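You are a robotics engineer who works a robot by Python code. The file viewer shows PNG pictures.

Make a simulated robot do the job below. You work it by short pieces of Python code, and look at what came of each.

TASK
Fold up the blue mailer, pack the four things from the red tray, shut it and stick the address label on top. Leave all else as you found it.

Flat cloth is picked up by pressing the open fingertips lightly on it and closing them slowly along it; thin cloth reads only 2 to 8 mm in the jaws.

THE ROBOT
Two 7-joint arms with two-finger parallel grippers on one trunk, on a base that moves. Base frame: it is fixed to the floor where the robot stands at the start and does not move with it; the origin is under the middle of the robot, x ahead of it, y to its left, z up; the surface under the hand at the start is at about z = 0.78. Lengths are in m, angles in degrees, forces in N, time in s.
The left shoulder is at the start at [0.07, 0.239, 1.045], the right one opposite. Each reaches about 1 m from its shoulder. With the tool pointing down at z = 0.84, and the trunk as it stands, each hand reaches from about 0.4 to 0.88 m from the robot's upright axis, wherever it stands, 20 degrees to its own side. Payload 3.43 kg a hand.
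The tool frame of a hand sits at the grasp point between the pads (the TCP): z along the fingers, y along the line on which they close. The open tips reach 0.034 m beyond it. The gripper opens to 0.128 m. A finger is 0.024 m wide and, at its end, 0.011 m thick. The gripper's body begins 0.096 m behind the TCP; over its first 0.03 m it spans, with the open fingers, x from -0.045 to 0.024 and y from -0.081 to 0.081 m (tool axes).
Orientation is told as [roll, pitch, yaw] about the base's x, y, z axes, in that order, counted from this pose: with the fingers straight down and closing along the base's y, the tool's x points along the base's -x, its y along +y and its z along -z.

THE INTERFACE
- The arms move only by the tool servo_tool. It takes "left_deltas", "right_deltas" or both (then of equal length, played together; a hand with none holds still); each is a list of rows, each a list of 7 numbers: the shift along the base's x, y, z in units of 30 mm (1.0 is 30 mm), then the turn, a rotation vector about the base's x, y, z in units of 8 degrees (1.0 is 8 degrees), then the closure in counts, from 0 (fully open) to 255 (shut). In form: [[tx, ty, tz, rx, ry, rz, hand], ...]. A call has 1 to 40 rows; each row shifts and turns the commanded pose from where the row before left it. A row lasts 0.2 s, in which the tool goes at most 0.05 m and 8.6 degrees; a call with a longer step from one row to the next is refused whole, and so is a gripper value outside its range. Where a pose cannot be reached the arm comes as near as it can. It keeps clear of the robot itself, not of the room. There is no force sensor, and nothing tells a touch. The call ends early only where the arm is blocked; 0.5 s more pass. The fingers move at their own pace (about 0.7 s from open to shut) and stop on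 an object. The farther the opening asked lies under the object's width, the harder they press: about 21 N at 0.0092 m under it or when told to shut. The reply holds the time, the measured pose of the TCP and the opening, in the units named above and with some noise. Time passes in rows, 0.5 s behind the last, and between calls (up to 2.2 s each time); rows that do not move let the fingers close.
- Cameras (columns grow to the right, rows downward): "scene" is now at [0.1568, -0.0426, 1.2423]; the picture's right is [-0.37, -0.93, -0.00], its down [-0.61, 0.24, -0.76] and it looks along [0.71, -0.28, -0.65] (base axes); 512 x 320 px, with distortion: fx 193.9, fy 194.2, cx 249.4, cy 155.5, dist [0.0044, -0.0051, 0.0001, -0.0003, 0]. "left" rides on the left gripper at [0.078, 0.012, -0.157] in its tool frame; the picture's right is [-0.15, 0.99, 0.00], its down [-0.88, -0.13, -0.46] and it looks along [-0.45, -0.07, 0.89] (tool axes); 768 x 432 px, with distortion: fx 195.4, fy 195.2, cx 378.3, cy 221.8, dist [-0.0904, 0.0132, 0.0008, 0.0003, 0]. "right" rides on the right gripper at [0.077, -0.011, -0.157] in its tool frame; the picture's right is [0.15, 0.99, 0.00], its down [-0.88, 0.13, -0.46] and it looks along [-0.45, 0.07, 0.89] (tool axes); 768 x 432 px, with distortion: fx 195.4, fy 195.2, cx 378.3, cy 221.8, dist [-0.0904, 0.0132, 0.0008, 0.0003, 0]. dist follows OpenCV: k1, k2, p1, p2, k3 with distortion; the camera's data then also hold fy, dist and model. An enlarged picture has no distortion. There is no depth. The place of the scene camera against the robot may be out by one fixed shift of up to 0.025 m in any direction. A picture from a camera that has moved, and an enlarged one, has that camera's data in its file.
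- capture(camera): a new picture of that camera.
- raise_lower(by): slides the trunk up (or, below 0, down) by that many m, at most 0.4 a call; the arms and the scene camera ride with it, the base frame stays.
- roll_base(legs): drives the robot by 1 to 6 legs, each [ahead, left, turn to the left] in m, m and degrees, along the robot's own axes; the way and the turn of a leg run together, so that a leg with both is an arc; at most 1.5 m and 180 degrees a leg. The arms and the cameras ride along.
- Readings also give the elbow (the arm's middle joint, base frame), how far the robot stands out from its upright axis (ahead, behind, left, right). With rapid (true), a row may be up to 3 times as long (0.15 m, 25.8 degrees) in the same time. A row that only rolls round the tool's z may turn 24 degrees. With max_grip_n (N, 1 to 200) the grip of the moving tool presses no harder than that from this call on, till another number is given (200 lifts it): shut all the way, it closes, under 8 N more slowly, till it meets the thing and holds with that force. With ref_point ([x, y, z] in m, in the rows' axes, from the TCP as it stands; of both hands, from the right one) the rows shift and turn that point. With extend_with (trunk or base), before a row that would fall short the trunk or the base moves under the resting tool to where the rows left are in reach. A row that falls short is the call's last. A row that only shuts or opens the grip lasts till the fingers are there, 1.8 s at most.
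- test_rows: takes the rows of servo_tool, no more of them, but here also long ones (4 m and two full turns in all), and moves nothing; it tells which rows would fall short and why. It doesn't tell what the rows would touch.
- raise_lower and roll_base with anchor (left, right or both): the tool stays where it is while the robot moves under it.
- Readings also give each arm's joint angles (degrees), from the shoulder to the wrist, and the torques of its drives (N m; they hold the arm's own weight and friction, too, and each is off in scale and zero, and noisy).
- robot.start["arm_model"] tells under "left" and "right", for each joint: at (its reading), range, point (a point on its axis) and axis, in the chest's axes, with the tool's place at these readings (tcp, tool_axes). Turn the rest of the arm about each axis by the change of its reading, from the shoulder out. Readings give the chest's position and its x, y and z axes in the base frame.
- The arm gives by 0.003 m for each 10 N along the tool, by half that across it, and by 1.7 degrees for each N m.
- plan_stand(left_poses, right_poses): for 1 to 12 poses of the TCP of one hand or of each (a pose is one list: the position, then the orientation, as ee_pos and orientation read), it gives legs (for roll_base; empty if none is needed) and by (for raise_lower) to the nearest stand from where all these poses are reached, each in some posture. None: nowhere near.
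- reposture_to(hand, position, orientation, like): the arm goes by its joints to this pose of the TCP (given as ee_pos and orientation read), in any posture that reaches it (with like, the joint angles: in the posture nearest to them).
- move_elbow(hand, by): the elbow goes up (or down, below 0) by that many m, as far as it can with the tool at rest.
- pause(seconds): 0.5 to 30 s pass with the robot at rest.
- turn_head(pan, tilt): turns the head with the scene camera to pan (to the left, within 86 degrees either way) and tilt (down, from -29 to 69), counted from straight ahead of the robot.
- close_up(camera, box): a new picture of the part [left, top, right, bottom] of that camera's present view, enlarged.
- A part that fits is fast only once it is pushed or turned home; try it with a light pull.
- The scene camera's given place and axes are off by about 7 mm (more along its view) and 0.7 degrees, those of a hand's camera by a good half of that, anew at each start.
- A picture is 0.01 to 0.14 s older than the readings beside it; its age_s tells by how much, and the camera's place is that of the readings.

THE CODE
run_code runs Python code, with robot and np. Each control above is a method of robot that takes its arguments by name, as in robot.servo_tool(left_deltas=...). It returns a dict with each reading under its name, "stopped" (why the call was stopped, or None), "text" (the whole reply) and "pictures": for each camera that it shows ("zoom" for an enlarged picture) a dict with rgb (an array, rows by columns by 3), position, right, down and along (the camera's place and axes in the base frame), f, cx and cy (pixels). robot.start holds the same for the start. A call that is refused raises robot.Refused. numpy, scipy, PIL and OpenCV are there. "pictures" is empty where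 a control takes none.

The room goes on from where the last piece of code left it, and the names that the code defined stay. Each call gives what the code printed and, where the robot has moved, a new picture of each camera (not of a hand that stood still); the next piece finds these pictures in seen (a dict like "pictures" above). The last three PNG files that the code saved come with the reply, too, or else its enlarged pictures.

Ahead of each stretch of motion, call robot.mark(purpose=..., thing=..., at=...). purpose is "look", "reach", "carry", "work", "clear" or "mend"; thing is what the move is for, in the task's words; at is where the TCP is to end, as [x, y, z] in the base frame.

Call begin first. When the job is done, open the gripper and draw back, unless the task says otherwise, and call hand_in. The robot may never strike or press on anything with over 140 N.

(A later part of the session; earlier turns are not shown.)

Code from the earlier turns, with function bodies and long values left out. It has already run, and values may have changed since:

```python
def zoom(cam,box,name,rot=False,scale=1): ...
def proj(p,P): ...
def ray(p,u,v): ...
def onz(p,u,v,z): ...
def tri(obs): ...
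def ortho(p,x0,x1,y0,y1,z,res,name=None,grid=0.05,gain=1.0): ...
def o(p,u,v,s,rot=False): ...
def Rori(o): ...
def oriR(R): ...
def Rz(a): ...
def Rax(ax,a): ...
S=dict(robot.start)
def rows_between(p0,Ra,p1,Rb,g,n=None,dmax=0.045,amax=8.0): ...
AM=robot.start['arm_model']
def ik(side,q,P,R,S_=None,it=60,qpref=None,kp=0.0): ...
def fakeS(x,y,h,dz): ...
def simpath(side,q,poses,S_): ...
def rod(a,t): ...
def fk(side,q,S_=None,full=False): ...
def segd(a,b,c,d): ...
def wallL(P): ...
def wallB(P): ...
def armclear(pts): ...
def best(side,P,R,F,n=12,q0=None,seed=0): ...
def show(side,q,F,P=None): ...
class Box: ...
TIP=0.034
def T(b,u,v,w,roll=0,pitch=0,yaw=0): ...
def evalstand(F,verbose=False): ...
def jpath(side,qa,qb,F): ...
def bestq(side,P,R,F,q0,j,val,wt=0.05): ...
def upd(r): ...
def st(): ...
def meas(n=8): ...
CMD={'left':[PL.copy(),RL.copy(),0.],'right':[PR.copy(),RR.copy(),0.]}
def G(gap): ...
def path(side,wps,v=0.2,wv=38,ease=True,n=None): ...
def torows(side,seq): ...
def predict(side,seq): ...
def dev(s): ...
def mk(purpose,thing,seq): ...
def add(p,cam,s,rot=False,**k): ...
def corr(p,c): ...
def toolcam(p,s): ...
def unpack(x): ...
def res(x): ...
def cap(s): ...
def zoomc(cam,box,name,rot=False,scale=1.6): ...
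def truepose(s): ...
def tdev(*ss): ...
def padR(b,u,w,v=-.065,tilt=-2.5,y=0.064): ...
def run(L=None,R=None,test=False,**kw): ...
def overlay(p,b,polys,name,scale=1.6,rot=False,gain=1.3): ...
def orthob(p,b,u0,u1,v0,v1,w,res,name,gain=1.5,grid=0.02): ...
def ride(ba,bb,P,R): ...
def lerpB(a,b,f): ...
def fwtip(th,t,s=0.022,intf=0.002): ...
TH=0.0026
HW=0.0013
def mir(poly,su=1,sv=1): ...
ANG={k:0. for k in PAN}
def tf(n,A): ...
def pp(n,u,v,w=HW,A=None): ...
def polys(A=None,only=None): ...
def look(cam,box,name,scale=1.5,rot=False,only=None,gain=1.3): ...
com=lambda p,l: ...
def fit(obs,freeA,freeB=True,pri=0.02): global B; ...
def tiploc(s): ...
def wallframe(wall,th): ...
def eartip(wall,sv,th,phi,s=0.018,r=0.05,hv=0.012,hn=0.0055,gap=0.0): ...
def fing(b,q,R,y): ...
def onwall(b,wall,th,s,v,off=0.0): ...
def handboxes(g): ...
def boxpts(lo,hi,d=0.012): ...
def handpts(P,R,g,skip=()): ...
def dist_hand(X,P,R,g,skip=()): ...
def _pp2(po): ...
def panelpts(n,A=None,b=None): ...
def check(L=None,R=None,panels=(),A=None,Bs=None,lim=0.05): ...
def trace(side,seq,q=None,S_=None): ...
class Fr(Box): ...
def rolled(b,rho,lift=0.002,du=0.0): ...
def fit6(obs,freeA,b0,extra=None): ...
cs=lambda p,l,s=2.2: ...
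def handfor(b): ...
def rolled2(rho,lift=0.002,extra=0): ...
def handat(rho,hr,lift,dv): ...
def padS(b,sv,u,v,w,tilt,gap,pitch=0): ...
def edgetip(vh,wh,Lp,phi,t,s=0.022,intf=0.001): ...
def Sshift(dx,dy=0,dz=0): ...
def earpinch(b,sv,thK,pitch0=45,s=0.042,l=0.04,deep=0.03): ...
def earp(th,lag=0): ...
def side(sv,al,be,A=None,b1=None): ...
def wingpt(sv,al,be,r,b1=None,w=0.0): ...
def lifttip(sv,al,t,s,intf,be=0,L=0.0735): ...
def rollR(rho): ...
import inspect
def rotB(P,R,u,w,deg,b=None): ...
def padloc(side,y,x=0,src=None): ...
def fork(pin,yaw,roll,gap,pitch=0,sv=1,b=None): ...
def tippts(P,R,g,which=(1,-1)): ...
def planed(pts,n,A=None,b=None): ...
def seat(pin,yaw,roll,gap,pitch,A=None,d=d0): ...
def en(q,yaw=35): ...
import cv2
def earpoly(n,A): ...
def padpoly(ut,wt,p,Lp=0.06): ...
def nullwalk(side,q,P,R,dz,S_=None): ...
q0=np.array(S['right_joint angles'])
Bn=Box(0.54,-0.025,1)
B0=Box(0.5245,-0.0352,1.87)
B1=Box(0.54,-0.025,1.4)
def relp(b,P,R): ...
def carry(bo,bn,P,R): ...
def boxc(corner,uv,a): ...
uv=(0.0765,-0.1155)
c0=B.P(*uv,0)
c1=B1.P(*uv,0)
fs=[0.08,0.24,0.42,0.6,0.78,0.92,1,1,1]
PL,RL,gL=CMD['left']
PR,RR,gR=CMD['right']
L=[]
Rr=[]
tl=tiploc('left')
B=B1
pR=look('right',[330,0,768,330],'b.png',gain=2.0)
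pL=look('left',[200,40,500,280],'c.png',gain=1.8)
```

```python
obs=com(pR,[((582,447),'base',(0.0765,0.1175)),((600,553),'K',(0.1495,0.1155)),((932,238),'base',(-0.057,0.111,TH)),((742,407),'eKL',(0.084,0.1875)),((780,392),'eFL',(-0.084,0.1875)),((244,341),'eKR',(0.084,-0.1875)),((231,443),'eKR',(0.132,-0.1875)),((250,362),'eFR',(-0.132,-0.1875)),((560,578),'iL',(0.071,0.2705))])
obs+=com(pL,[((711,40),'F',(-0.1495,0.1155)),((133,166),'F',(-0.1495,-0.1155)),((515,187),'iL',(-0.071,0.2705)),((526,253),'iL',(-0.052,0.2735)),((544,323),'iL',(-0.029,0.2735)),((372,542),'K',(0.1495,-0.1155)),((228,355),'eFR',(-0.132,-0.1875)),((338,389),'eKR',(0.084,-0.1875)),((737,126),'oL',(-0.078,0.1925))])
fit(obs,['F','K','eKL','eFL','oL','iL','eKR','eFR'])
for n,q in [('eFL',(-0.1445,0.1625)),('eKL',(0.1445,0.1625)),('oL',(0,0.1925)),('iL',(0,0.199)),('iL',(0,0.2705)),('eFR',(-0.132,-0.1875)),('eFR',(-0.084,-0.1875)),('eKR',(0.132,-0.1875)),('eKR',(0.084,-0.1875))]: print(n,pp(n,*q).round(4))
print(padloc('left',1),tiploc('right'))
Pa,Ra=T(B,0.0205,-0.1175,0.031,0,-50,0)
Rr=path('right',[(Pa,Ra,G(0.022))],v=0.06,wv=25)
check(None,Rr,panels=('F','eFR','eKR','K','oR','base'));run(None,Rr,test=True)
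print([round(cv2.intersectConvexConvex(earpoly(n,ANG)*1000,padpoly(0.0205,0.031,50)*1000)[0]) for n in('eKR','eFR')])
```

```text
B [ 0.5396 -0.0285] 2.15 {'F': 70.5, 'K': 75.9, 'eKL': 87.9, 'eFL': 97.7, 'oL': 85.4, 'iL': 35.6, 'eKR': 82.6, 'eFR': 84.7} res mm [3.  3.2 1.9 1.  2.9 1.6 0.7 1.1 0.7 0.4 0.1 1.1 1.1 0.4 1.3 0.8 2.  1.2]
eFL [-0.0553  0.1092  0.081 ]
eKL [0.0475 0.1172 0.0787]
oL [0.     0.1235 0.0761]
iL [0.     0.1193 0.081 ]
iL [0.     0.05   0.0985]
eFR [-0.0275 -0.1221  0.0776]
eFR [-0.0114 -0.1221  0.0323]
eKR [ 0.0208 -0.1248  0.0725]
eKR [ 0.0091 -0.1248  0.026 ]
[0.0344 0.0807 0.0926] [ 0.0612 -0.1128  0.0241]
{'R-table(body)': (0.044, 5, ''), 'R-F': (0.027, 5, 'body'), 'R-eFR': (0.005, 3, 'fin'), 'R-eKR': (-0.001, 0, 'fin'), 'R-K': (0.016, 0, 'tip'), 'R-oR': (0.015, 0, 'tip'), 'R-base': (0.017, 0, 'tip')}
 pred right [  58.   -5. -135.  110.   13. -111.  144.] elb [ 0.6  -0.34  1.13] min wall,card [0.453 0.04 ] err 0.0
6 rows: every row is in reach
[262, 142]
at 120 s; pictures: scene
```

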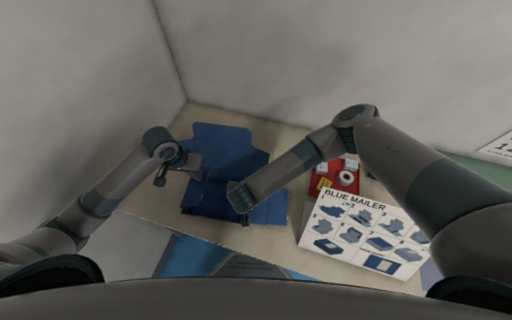

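```python
from scipy.optimize import minimize_scalar
def simpinch(t0,p0,t1,p1,K_,F_,mu=1.0,n=12):
    A=dict(ANG,K=K_,F=F_,eKR=90,eFR=90);t0=np.array(t0);t1=np.array(t1);out=[]
    gs=np.array([(a,b) for a in np.arange(0.001,0.06,0.002) for b in np.arange(-0.011,0.0111,0.002)])
    def pts(f):
        t=t0+(t1-t0)*f;p=np.radians(p0+(p1-p0)*f);a=np.array([np.sin(p),-np.cos(p)]);nn=np.array([-a[1],a[0]]);return t-gs[:,:1]*a+gs[:,1:]*nn
    for i in range(n):
        X=pts(i/n);D=pts((i+1)/n)-X;ar=[]
        for k,e,h,sg,tq in(('K','eKR',np.array([0.0765,0.0013]),1,0.3),('F','eFR',np.array([-0.0765,0.0013]),-1,0.15)):
            po=earpoly(e,A)*1000;m=np.array([cv2.pointPolygonTest(po,(float(x[0]*1000),float(x[1]*1000)),False)>0 for x in X]);ar.append(int(m.sum()*4))
            r=X[m]-h;tv=sg*np.c_[-r[:,1],r[:,0]]
            A[k]+=np.degrees(minimize_scalar(lambda th:2*mu*10*np.linalg.norm(D[m]-th*tv,axis=1).mean()+tq*th,bounds=(-0.1,0.1),method='bounded',options={'xatol':1e-6}).x)
        out.append((round(A['K'],1),round(A['F'],1),ar))
    return out[0],out[n//2],out[-1]
for t0,p0,t1,p1 in [((0.019,0.035),50,(0.028,0.015),50),((0.019,0.035),50,(0.030,0.015),50),((0.017,0.037),49,(0.028,0.015),49),((0.017,0.036),48,(0.027,0.015),50)]:
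    print(t0,t1,simpinch(t0,p0,t1,p1,75,70.5))
```

```text
(0.019, 0.035) (0.028, 0.015) ((np.float64(75.5), np.float64(71.6), [208, 152]), (np.float64(79.2), np.float64(78.8), [420, 244]), (np.float64(83.0), np.float64(85.3), [572, 312]))
(0.019, 0.035) (0.03, 0.015) ((np.float64(75.4), np.float64(71.7), [208, 152]), (np.float64(78.5), np.float64(79.5), [432, 224]), (np.float64(81.7), np.float64(86.3), [600, 264]))
(0.017, 0.037) (0.028, 0.015) ((np.float64(75.5), np.float64(71.7), [144, 164]), (np.float64(79.1), np.float64(79.8), [392, 268]), (np.float64(83.0), np.float64(87.0), [572, 308]))
(0.017, 0.036) (0.027, 0.015) ((np.float64(75.5), np.float64(71.7), [144, 156]), (np.float64(79.3), np.float64(79.3), [380, 280]), (np.float64(83.3), np.float64(86.2), [544, 360]))
at 120 s; pictures: none, as the robot has not moved
```

```python
print(simpinch((0.0175,0.039),50,(0.027,0.0135),50,75,70.5))
Pa,Ra=T(B,0.0175,-0.118,0.039,0,-50,0)
Pm,Rm=T(B,0.045,-0.117,0.031,0,-37,0)
Rr=path('right',[(Pm,Rm,G(0.022)),(Pa,Ra,G(0.022))],v=0.07,wv=25)
check(None,Rr,panels=('F','eFR','eKR','K','oR','base'))
if run(None,Rr,test=True):
    mk('reach','blue mailer',Rr);run(None,Rr)
    pR=look('right',[280,60,520,300],'b.png',gain=2.2)
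    pL=look('left',[180,90,330,260],'c.png',gain=2.2)
```

```text
((np.float64(75.7), np.float64(71.8), [140, 152]), (np.float64(80.7), np.float64(80.1), [392, 300]), (np.float64(86.0), np.float64(87.8), [592, 408]))
{'R-table(body)': (0.049, 0, ''), 'R-F': (0.034, 5, 'body'), 'R-eFR': (0.006, 3, 'fin'), 'R-eKR': (-0.0, 0, 'fin'), 'R-K': (0.017, 0, 'tip'), 'R-oR': (0.016, 0, 'tip'), 'R-base': (0.019, 0, 'tip')}
 pred right [  58.   -5. -135.  112.   14. -112.  144.] elb [ 0.6  -0.34  1.13] min wall,card [0.454 0.043] err 0.0
6 rows: every row is in reach
right at [0.5356, -0.1481, 0.8422] dev mm [ 0.2 -1.4  0.3] rot [0.1 0.2 0.2] gap 0.0216 q [56, -3, -133, 112, 11, -113, 141] elb [ 0.6  -0.36  1.12]
at 123 s; pictures: scene, right, b.png, c.png
```

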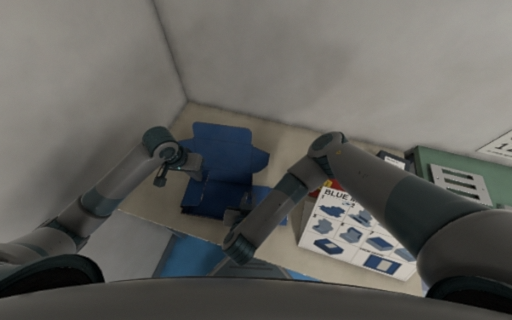

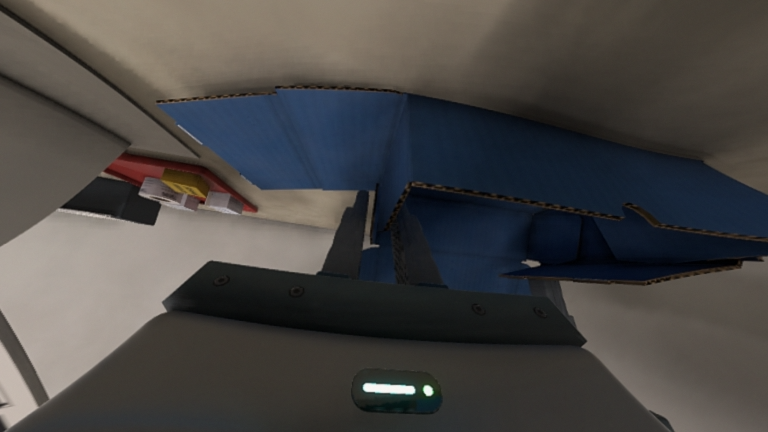

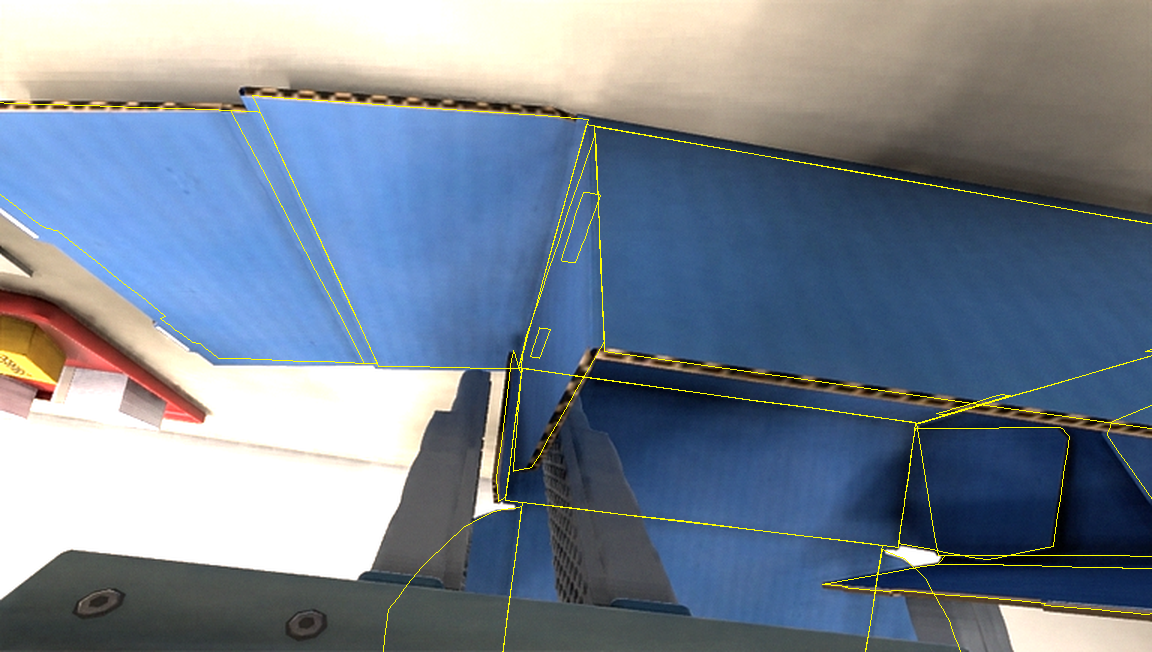

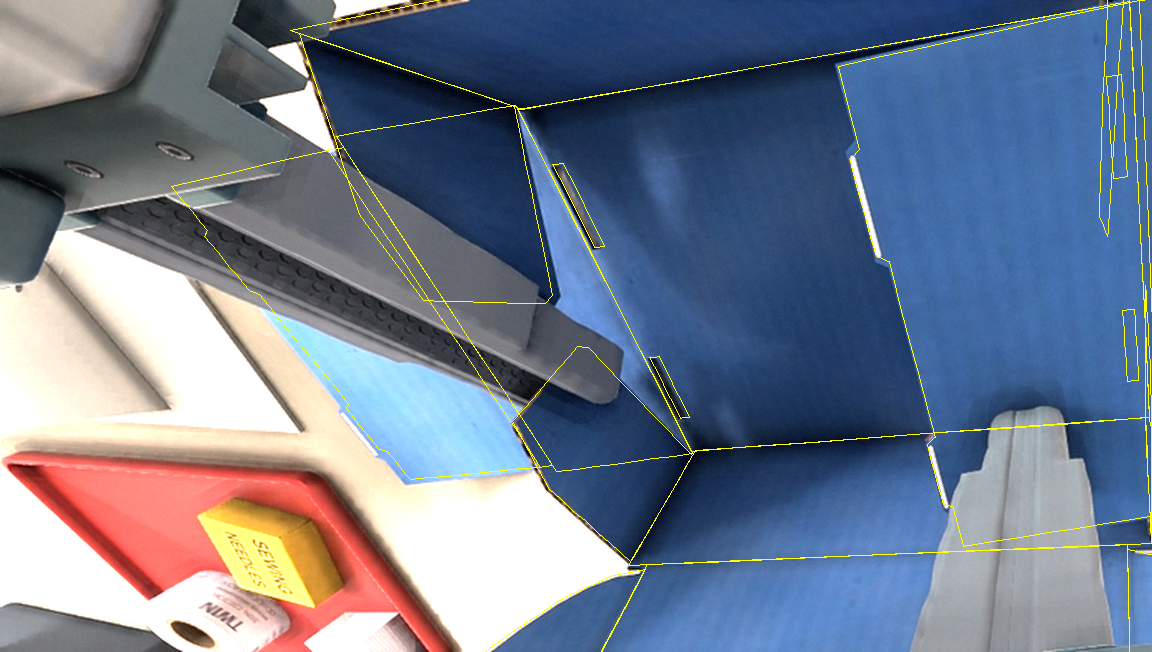

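```python
src=inspect.getsource(simpinch).replace('0.001,0.06','0.001,0.11');exec(src)
for t1 in [(0.027,0.0135),(0.026,0.0135),(0.025,0.0135)]: print(t1,simpinch((0.0175,0.039),50,t1,50,75.5,70.5))
V=-0.1145
Rr=[(*T(B,0.0175,-0.116,0.039,0,-50,0),G(0.008)),(*T(B,0.0175,V,0.039,0,-50,0),255),(*T(B,0.0175,V,0.039,0,-50,0),255)]
for f in(0.12,0.35,0.6,0.85,1): Rr.append((*T(B,0.0175+0.009*f,V,0.039-0.0245*f,0,-50,0),255))
Ae=dict(ANG,K=87,F=87,eKR=90,eFR=90)
check(None,Rr[-1:],panels=('F','base','oR'),A=[Ae])
if run(None,Rr,test=True):
    mk('work','blue mailer',Rr);run(None,Rr)
    ANG.update(K=86,F=86,eKR=90,eFR=90,eFL=88)
    pR=look('right',[330,60,768,330],'b.png',gain=2.2)
    pL=look('left',[200,40,500,280],'c.png',gain=1.8)
```

```text
(0.027, 0.0135) ((np.float64(76.2), np.float64(71.7), [144, 272]), (np.float64(81.2), np.float64(79.3), [396, 656]), (np.float64(86.5), np.float64(86.4), [600, 1008]))
(0.026, 0.0135) ((np.float64(76.2), np.float64(71.6), [144, 272]), (np.float64(81.5), np.float64(78.9), [388, 676]), (np.float64(87.1), np.float64(85.7), [580, 1052]))
(0.025, 0.0135) ((np.float64(76.3), np.float64(71.6), [144, 272]), (np.float64(81.9), np.float64(78.5), [380, 700]), (np.float64(87.7), np.float64(85.0), [564, 1100]))
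{'R-table(body)': (0.027, 0, ''), 'R-F': (0.01, 0, 'body'), 'R-base': (0.004, 0, 'tip'), 'R-oR': (0.003, 0, 'tip')}
 pred right [  55.   -3. -134.  107.   10. -109.  141.] elb [ 0.59 -0.35  1.11] min wall,card [0.468 0.023] err 0.0
8 rows: every row is in reach
right at [0.5415, -0.1421, 0.8251] dev mm [-2.8  0.8  7.7] rot [0.  0.9 0.3] gap 0.0028 q [54, -1, -131, 109, 8, -110, 137] elb [ 0.59 -0.37  1.1 ]
at 125 s; pictures: scene, right, b.png, c.png
```

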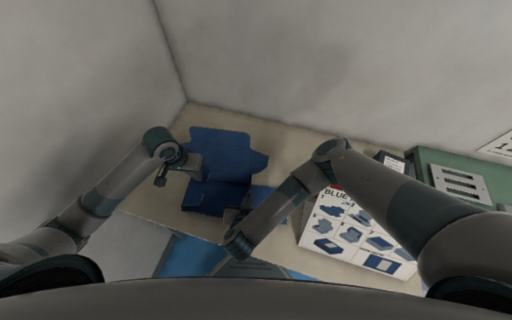

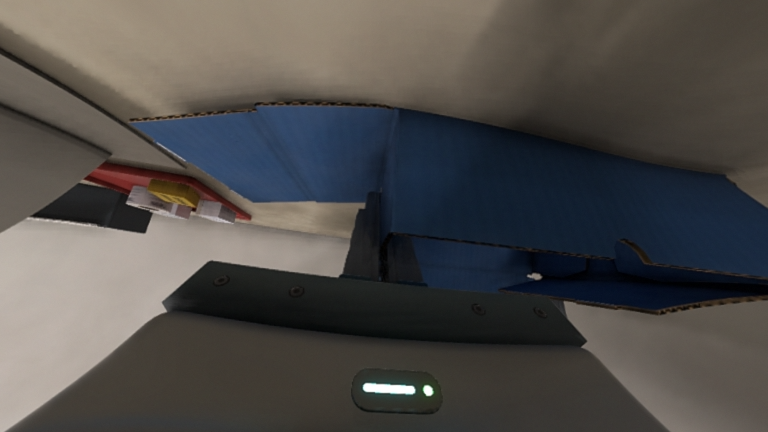

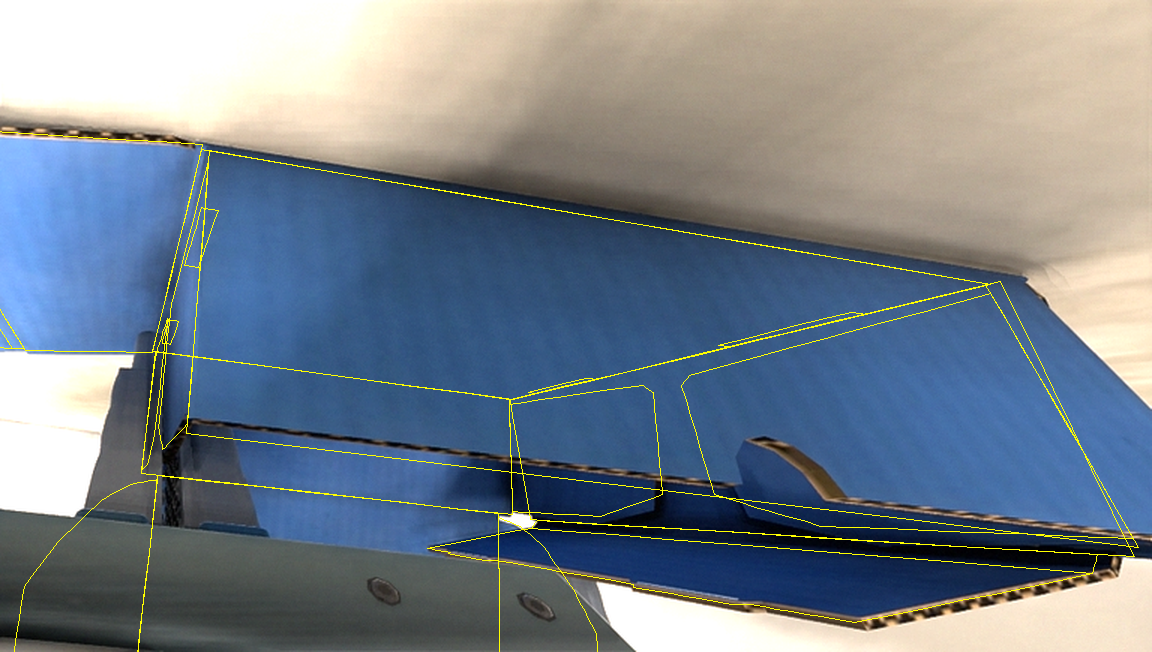

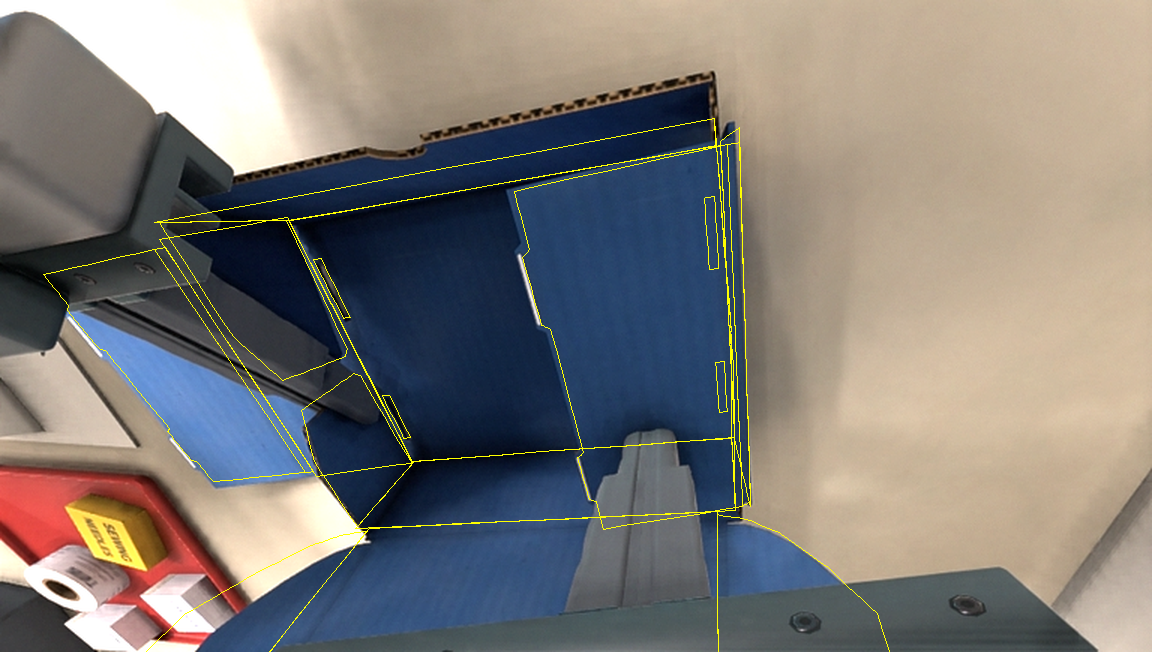

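```python
obs=com(pR,[((188,422),'F',(-0.1495,-0.1155)),((200,145),'base',(-0.0765,-0.1175)),((868,626),'iL',(-0.071,0.2705)),((432,551),'iL',(0.071,0.2705)),((502,518),'K',(0.1495,0.1155))])
obs+=com(pL,[((714,76),'F',(-0.1495,0.1155)),((507,189),'iL',(-0.071,0.2705)),((520,256),'iL',(-0.052,0.2735)),((538,324),'iL',(-0.029,0.2735)),((364,533),'K',(0.1495,-0.1155)),((731,123),'oL',(-0.078,0.1925)),((288,217),'base',(-0.0765,-0.1155)),((413,462),'base',(0.0765,-0.1155)),((742,520),'K',(0.1495,0.1155))])
fit(obs,['F','K','oL','iL'])
pL1=look('left',[330,30,450,120],'a.png',gain=2.0)
for n,q in [('eFL',(-0.1445,0.1625)),('eKL',(0.1445,0.1625)),('oL',(0,0.1925)),('iL',(0,0.199)),('iL',(0,0.2705))]: print(n,pp(n,*q).round(4))
print(tiploc('right'),padloc('left',1))
for t1 in [(0.031,0.0135),(0.033,0.0135),(0.033,0.012),(0.035,0.012)]: print(t1,simpinch((0.0245,0.0215),49,t1,49,ANG['K'],ANG['F'])[-1])
```

```text
B [ 0.5383 -0.0285] 2.38 {'F': 79.1, 'K': 79.8, 'oL': 86.1, 'iL': 34.1} res mm [1.2 0.5 1.1 1.8 3.5 1.1 1.  0.8 0.6 2.4 1.4 1.2 1.6 3.1]
eFL [-0.0432  0.1171  0.0769]
eKL [0.0423 0.1172 0.0765]
oL [0.     0.1226 0.0761]
iL [0.     0.1183 0.081 ]
iL [0.     0.0492 0.0994]
[ 0.0273 -0.1146  0.0145] [0.0359 0.0806 0.0926]
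(0.031, 0.0135) (np.float64(81.8), np.float64(86.4), [636, 808])
(0.033, 0.0135) (np.float64(80.6), np.float64(87.4), [664, 732])
(0.033, 0.012) (np.float64(81.8), np.float64(88.2), [672, 816])
(0.035, 0.012) (np.float64(80.5), np.float64(89.2), [696, 736])
at 125 s; pictures: a.png
```

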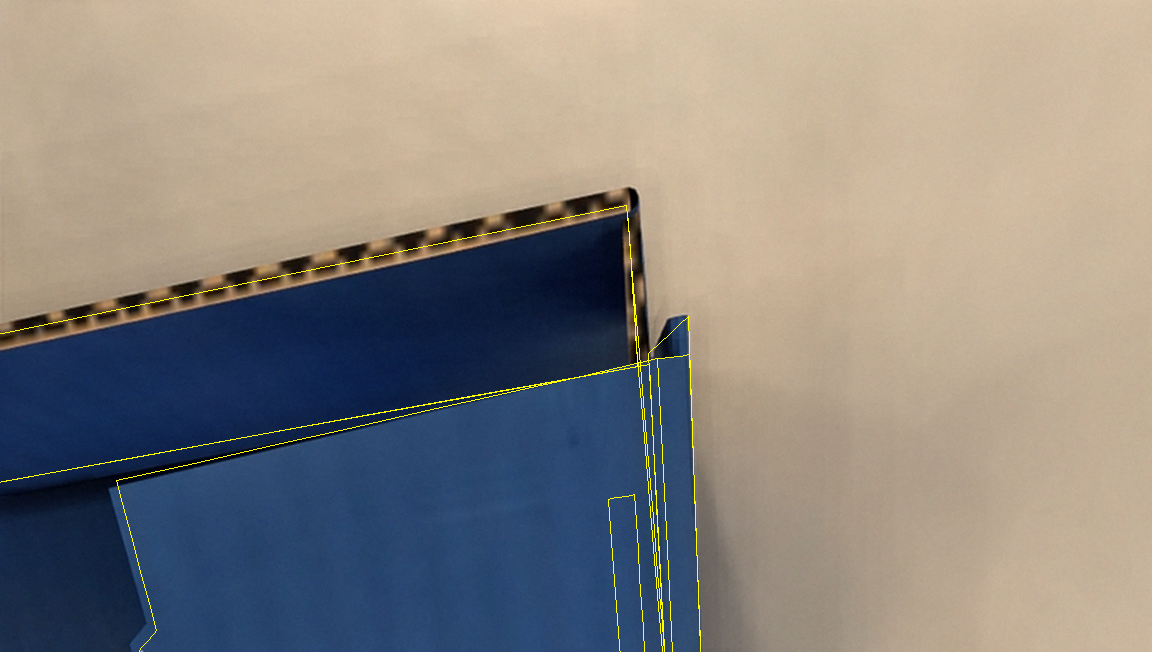

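```python
print(np.round(armclear(fk('right',np.array(S['right_joint angles']),S,True)[2]),3))
P,R,g=CMD['right'];d=B.P(0.003,0,-0.0115)-B.P(0,0,0)
Rr=[(P+d*f,R,g) for f in(0.25,0.6,0.9,1)]
mk('work','blue mailer',Rr)
upd(robot.move_elbow(hand='right',by=0.035))
print(np.round(armclear(fk('right',np.array(S['right_joint angles']),S,True)[2]),3))
if run(None,Rr,test=True):
    run(None,Rr)
    print(np.round(armclear(fk('right',np.array(S['right_joint angles']),S,True)[2]),3))
    ANG.update(K=85,F=85)
    pR=look('right',[330,60,768,330],'b.png',gain=2.2)
    pL=look('left',[200,40,500,280],'c.png',gain=1.8)
```

```text
[0.471 0.012]
[0.471 0.046]
 pred right [  58.   -6. -138.  105.   14. -106.  146.] elb [ 0.59 -0.33  1.13] min wall,card [0.47  0.039] err 0.0
4 rows: every row is in reach
right at [0.5442, -0.1421, 0.815] dev mm [-3.1  0.6  9.1] rot [0.1 1.  0.3] gap 0.0027 q [55, -2, -133, 107, 9, -108, 139] elb [ 0.59 -0.36  1.11]
[0.47  0.019]
at 127 s; pictures: scene, right, b.png, c.png
```

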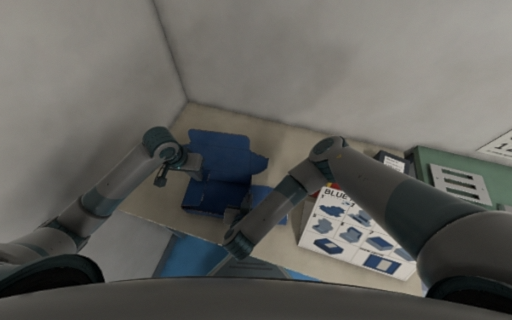

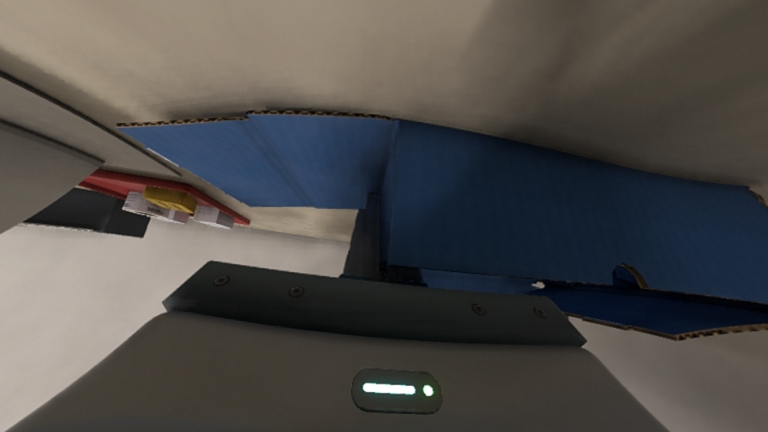

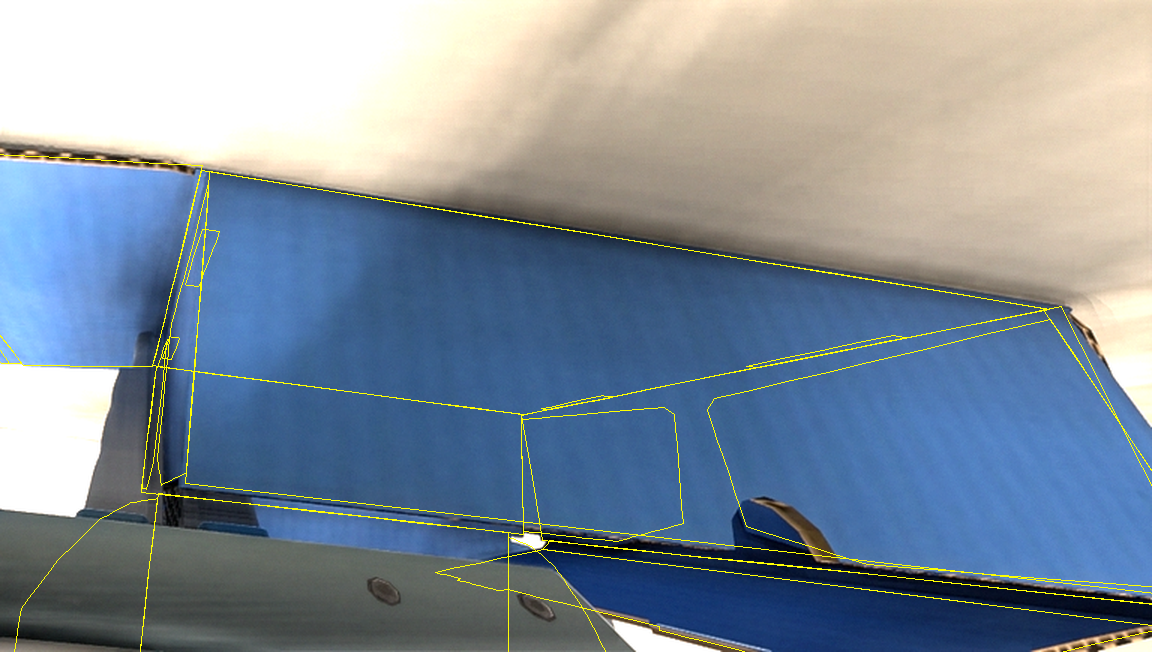

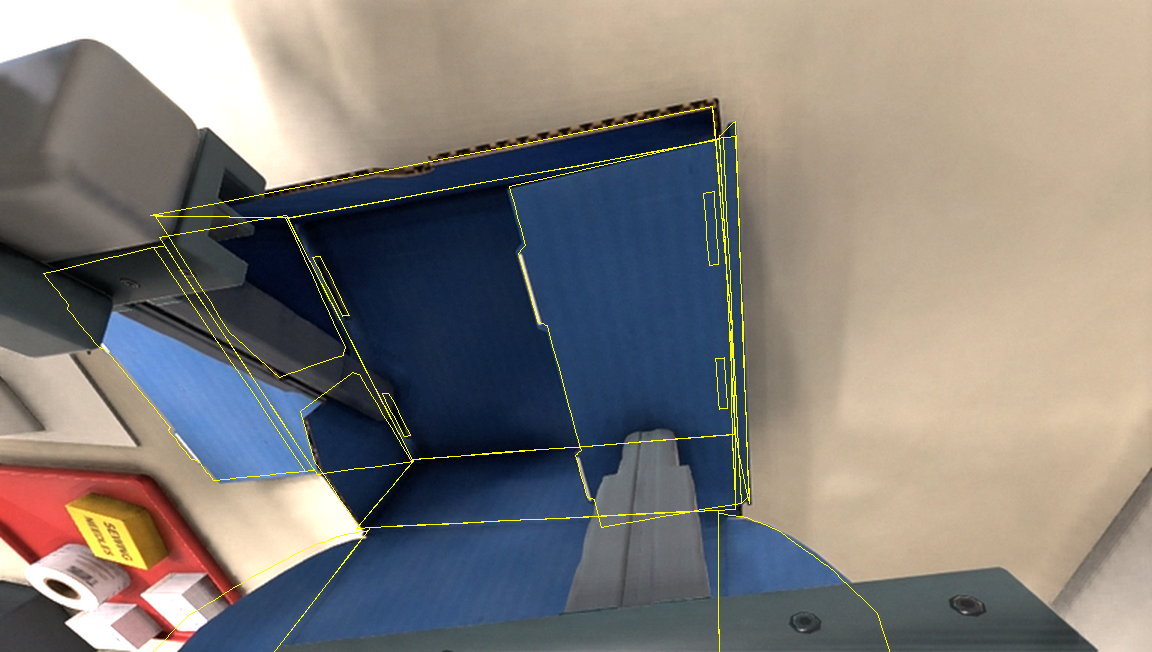

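```python
obs=com(pR,[((186,487),'F',(-0.1495,-0.1155)),((197,170),'base',(-0.0765,-0.1175)),((510,535),'K',(0.1495,0.1155))])
obs+=com(pL,[((717,103),'F',(-0.1495,0.1155)),((509,188),'iL',(-0.071,0.2705)),((521,254),'iL',(-0.052,0.2735)),((539,323),'iL',(-0.029,0.2735)),((362,529),'K',(0.1495,-0.1155)),((733,122),'oL',(-0.078,0.1925)),((288,217),'base',(-0.0765,-0.1155)),((413,461),'base',(0.0765,-0.1155)),((742,516),'K',(0.1495,0.1155))])
fit(obs,['F','K','oL','iL'])
Q=planed(tippts(*CMD['left']),'iL');print(Q.round(4));print(padloc('left',-1),oriR(Rz(-B.a)@CMD['left'][1]))
for al,be in[(86,80),(86.3,88),(86.5,98),(86.5,110),(86.8,122),(87,134),(87.3,146),(87.6,157),(88,166),(88.5,173),(89.5,180)]:
    A=side(1,al,be);print(al,be,np.round(wingpt(1,al,be,0.040),4),'outer top',pp('oL',0,0.1925,0,A).round(4)[1],'tab',pp('iL',0,0.2735,HW,A).round(4)[1:])
```

```text
B [ 0.5387 -0.0287] 2.19 {'F': 83.9, 'K': 81.7, 'oL': 86.3, 'iL': 35.3} res mm [0.8 1.2 3.1 1.3 0.4 0.7 0.5 2.7 0.9 1.3 1.4 3.5]
[[ 0.0467  0.2376 -0.0027]
 [ 0.0467  0.2301 -0.0036]
 [ 0.0239  0.2373  0.0003]
 [ 0.0239  0.2298 -0.0006]
 [ 0.0467  0.2406 -0.0024]
 [ 0.0468  0.248  -0.0015]
 [ 0.024   0.2403  0.0007]
 [ 0.024   0.2477  0.0015]]
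[0.0353 0.0789 0.0928] [-6.95219352 -7.59900983  1.09877644]
86 80 [0.0804 0.0923] outer top 0.124 tab [0.0466 0.0994]
86.3 88 [0.0785 0.0864] outer top 0.1236 tab [0.044  0.0885]
86.5 98 [0.0775 0.0789] outer top 0.1234 tab [0.0432 0.0749]
86.5 110 [0.0783 0.0701] outer top 0.1234 tab [0.0456 0.059 ]
86.8 122 [0.0805 0.0615] outer top 0.123 tab [0.0509 0.0438]
87 134 [0.0845 0.0538] outer top 0.1227 tab [0.0594 0.0302]
87.3 146 [0.09   0.0471] outer top 0.1223 tab [0.0704 0.0187]
87.6 157 [0.096  0.0422] outer top 0.1219 tab [0.0824 0.0105]
88 166 [0.1014 0.0392] outer top 0.1214 tab [0.0932 0.0057]
88.5 173 [0.1058 0.0375] outer top 0.1208 tab [0.102  0.0032]
89.5 180 [0.11   0.0364] outer top 0.1195 tab [0.111  0.0019]
at 127 s; pictures: none, as the robot has not moved
```

```python
K2=[(0.0789,0.0928,0.012,-4.5,-7.5),(0.0790,0.0925,0.025,-2,-7),(0.0790,0.0915,0.038,0,-6.5),(0.0788,0.0895,0.050,0,-6),(0.0783,0.085,0.050,0,-6),(0.0780,0.079,0.050,0,-6),(0.0790,0.0708,0.0460,0,-6),(0.0814,0.062,0.0425,0,-6),(0.0855,0.0545,0.0378,0,-6),(0.0910,0.048,0.032,0,-6)]
def delayg(seq,g0):
    gs=[g0]+[s[2] for s in seq];return [(s[0],s[1],g) for s,g in zip(seq+[seq[-1]],gs)]
L=delayg([fork((0.0353,v,w),0.5,ro,gp,pi) for v,w,gp,ro,pi in K2],CMD['left'][2])
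check(L,None,panels=('lid','dL','K'))
if run(L,None,test=True):
    mk('work','blue mailer',L);run(L,None)
    ANG.update(side(1,87,146));ANG.update(eFL=89,eKL=89)
    pL=look('left',[260,60,500,280],'c.png',gain=2.0)
    pR=look('right',[480,160,768,380],'b.png',gain=2.2)
```

```text
{'L-lid': (0.04, 6, 'tip'), 'L-dL': (0.042, 5, 'tip'), 'L-K': (0.036, 10, 'tip')}
 pred left [  14.   36.  -37.  120.   35. -101.   42.] elb [0.27 0.28 1.03] min wall,card [0.035 0.389] err 0.0
11 rows: every row is in reach
left at [0.5672, 0.0788, 0.8605] dev mm [ 1.  -0.7 -2.3] rot [ 0.   0.6 -0.1] gap 0.0329 q [16, 38, -40, 120, 37, -100, 44] elb [0.28 0.29 1.04]
at 129 s; pictures: scene, left, c.png, b.png
```

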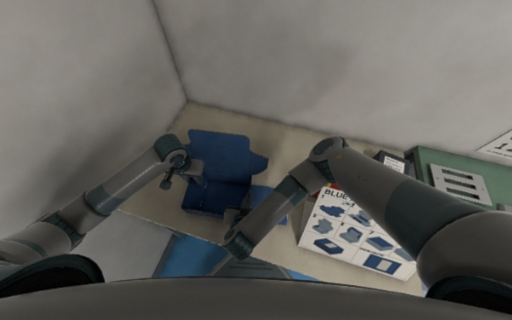

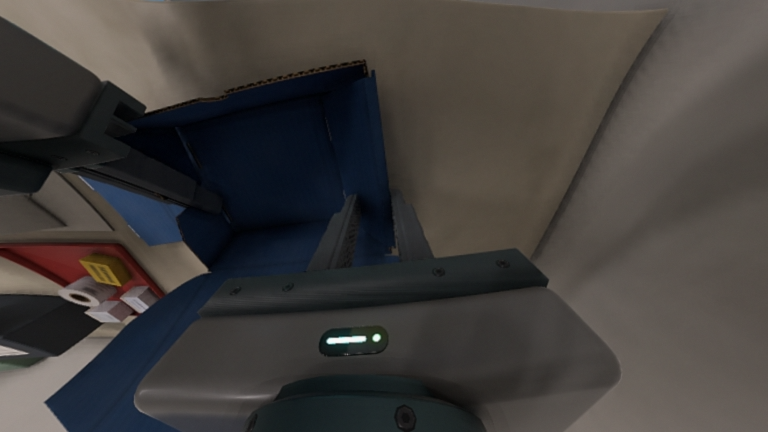

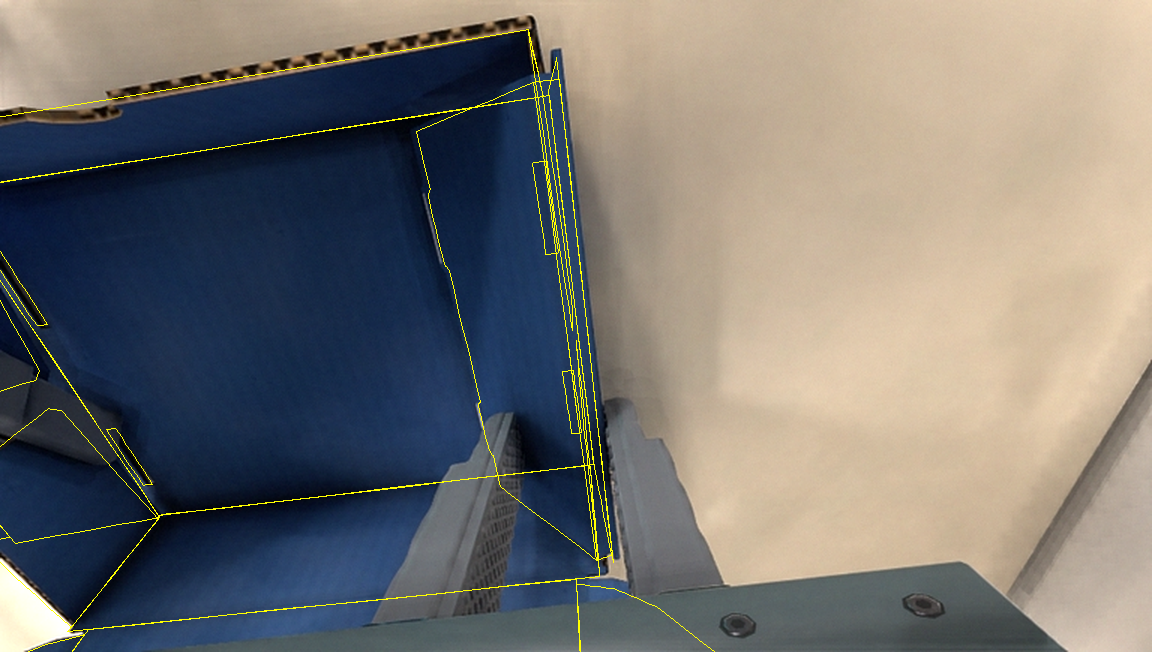

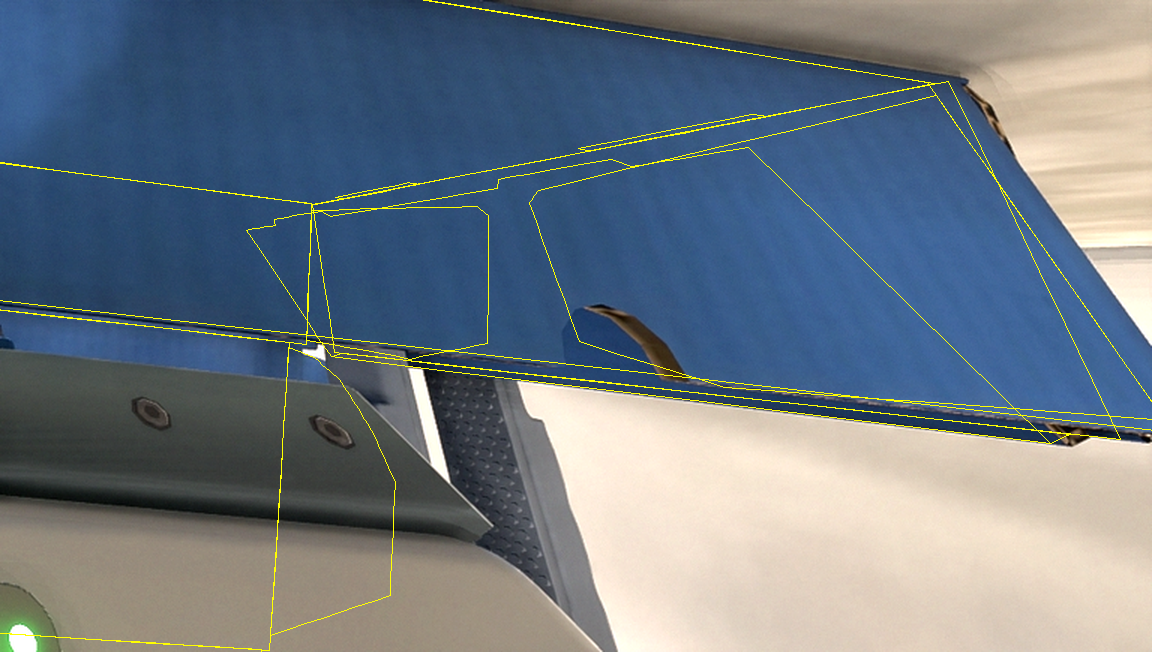

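```python
K3=[(0.0965,0.0445,0.0255),(0.102,0.0415,0.0195),(0.1062,0.040,0.0145),(0.1095,0.039,0.010)]
L=delayg([fork((0.0353,v,w),0.5,0,gp,-6) for v,w,gp in K3],CMD['left'][2])
L+=[(L[-1][0],L[-1][1],255)]
if run(L,None,test=True):
    mk('work','blue mailer',L);r=run(L,None);print(r['text'])
    ANG.update(side(1,89.5,180));ANG.update(eFL=90,eKL=90)
    pL=look('left',[310,50,440,200],'c.png',gain=2.6,only=['base'])
    pS=look('scene',[170,150,260,225],'a.png',scale=2.2,gain=2.2,only=['base'])
```

```text
pred left [ 16.  39. -40. 119.  36. -98.  43.] elb [0.27 0.29 1.05] min wall,card [0.023 0.392] err 0.0
6 rows: every row is in reach
left at [0.5665, 0.087, 0.856] dev mm [0.5 0.  2.2] rot [-0.3  0.1 -0. ] gap 0.0106 q [15, 39, -40, 119, 37, -97, 43] elb [0.27 0.29 1.05]
t: 130.8
left_ee_pos: [0.5665, 0.087, 0.856]
left_orientation: [-0.3, -5.9, 2.7]
left_finger_gap: 0.0106
left_joint angles: [15.4, 39.0, -39.7, 119.1, 36.6, -97.3, 43.0]
left_joint torques: [14.06, 6.45, 3.01, 5.66, 0.31, 1.25, 0.23]
left_elbow: [0.2745, 0.2914, 1.0454]
right_ee_pos: [0.5444, -0.1421, 0.8147]
right_orientation: [0.2, -49.2, 2.2]
right_finger_gap: 0.0026
right_joint angles: [54.8, -2.5, -132.8, 106.6, 9.1, -107.5, 139.4]
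right_joint torques: [7.19, -0.6, 1.98, 1.86, 1.12, 1.74, 0.14]
right_elbow: [0.5909, -0.3607, 1.1094]
left joints allow a turn about the tool's z of: [270.0, -190.0]
trunk travel left (down, up): [-0.853, 0.087]
robot x, y, heading: [0.164, -0.2259, 8.0]
stands out: [0.494, 0.299, 0.579, 0.307]
chest position: [0.1606, -0.2237, 1.374]
chest axes: [[0.9897, 0.1431, -0.0007], [-0.1431, 0.9897, -0.0014], [0.0005, 0.0015, 1.0]]
head pan, tilt: [3.1, 57.9]
at 131 s; pictures: scene, left, c.png, a.png
```

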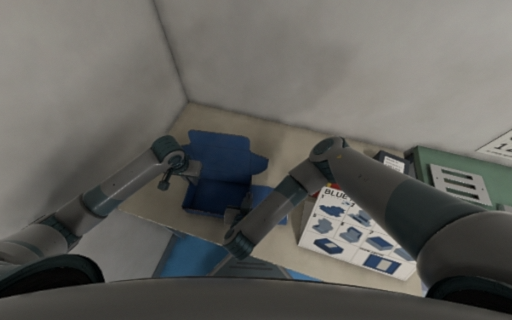

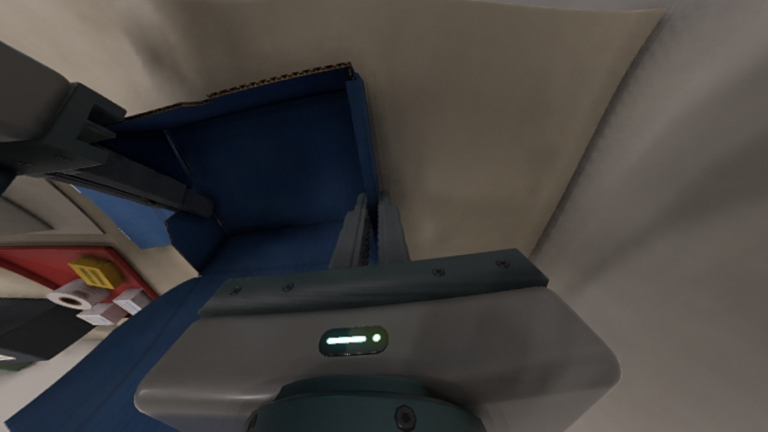

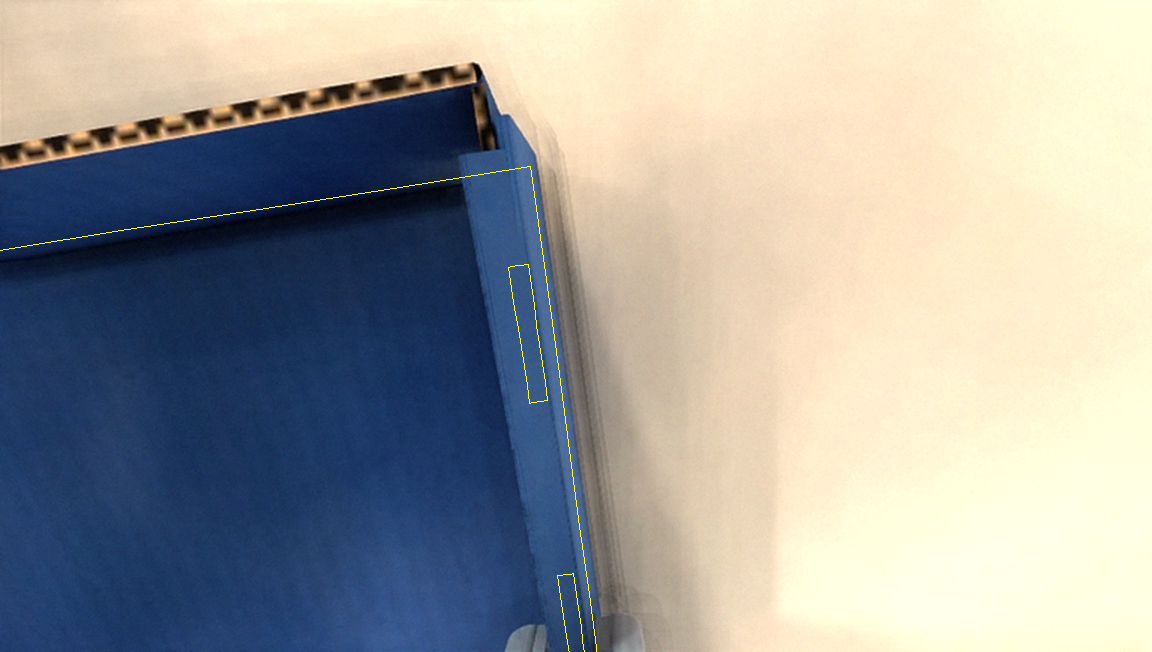

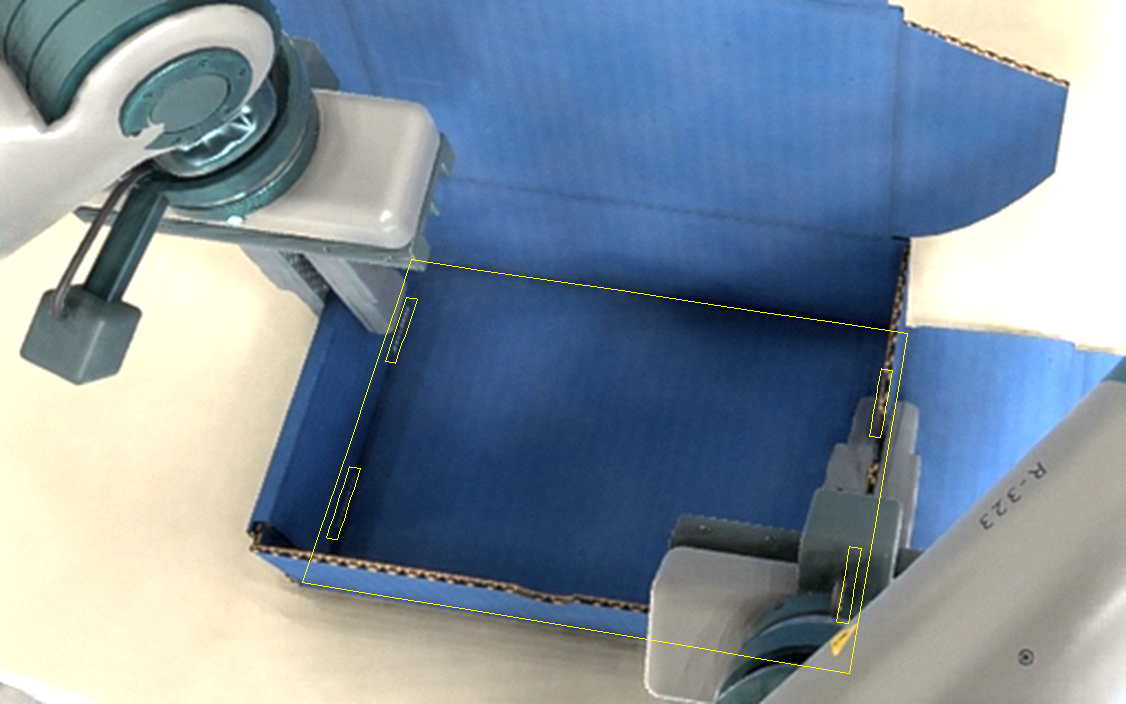

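```python
P,R,g=CMD['left']
L=[(P+np.array([0,0,-d]),R,255) for d in(0.003,0.007,0.009)]
mk('work','blue mailer',L);r=run(L,None)
pL=look('left',[330,50,390,110],'c.png',gain=2.6,only=['oL','sL'])
pS=look('scene',[180,170,220,215],'a.png',scale=2.2,gain=3.2,only=['F'])
pR=look('right',[640,250,768,380],'b.png',gain=2.2,only=['oL','sL'])
```

```text
left at [0.5659, 0.0887, 0.8537] dev mm [-0.1  1.7  8.9] rot [ 0.2 -0.1 -0.1] gap 0.0089 q [15, 39, -40, 119, 36, -97, 43] elb [0.27 0.29 1.04]
at 132 s; pictures: scene, c.png, a.png, b.png
```

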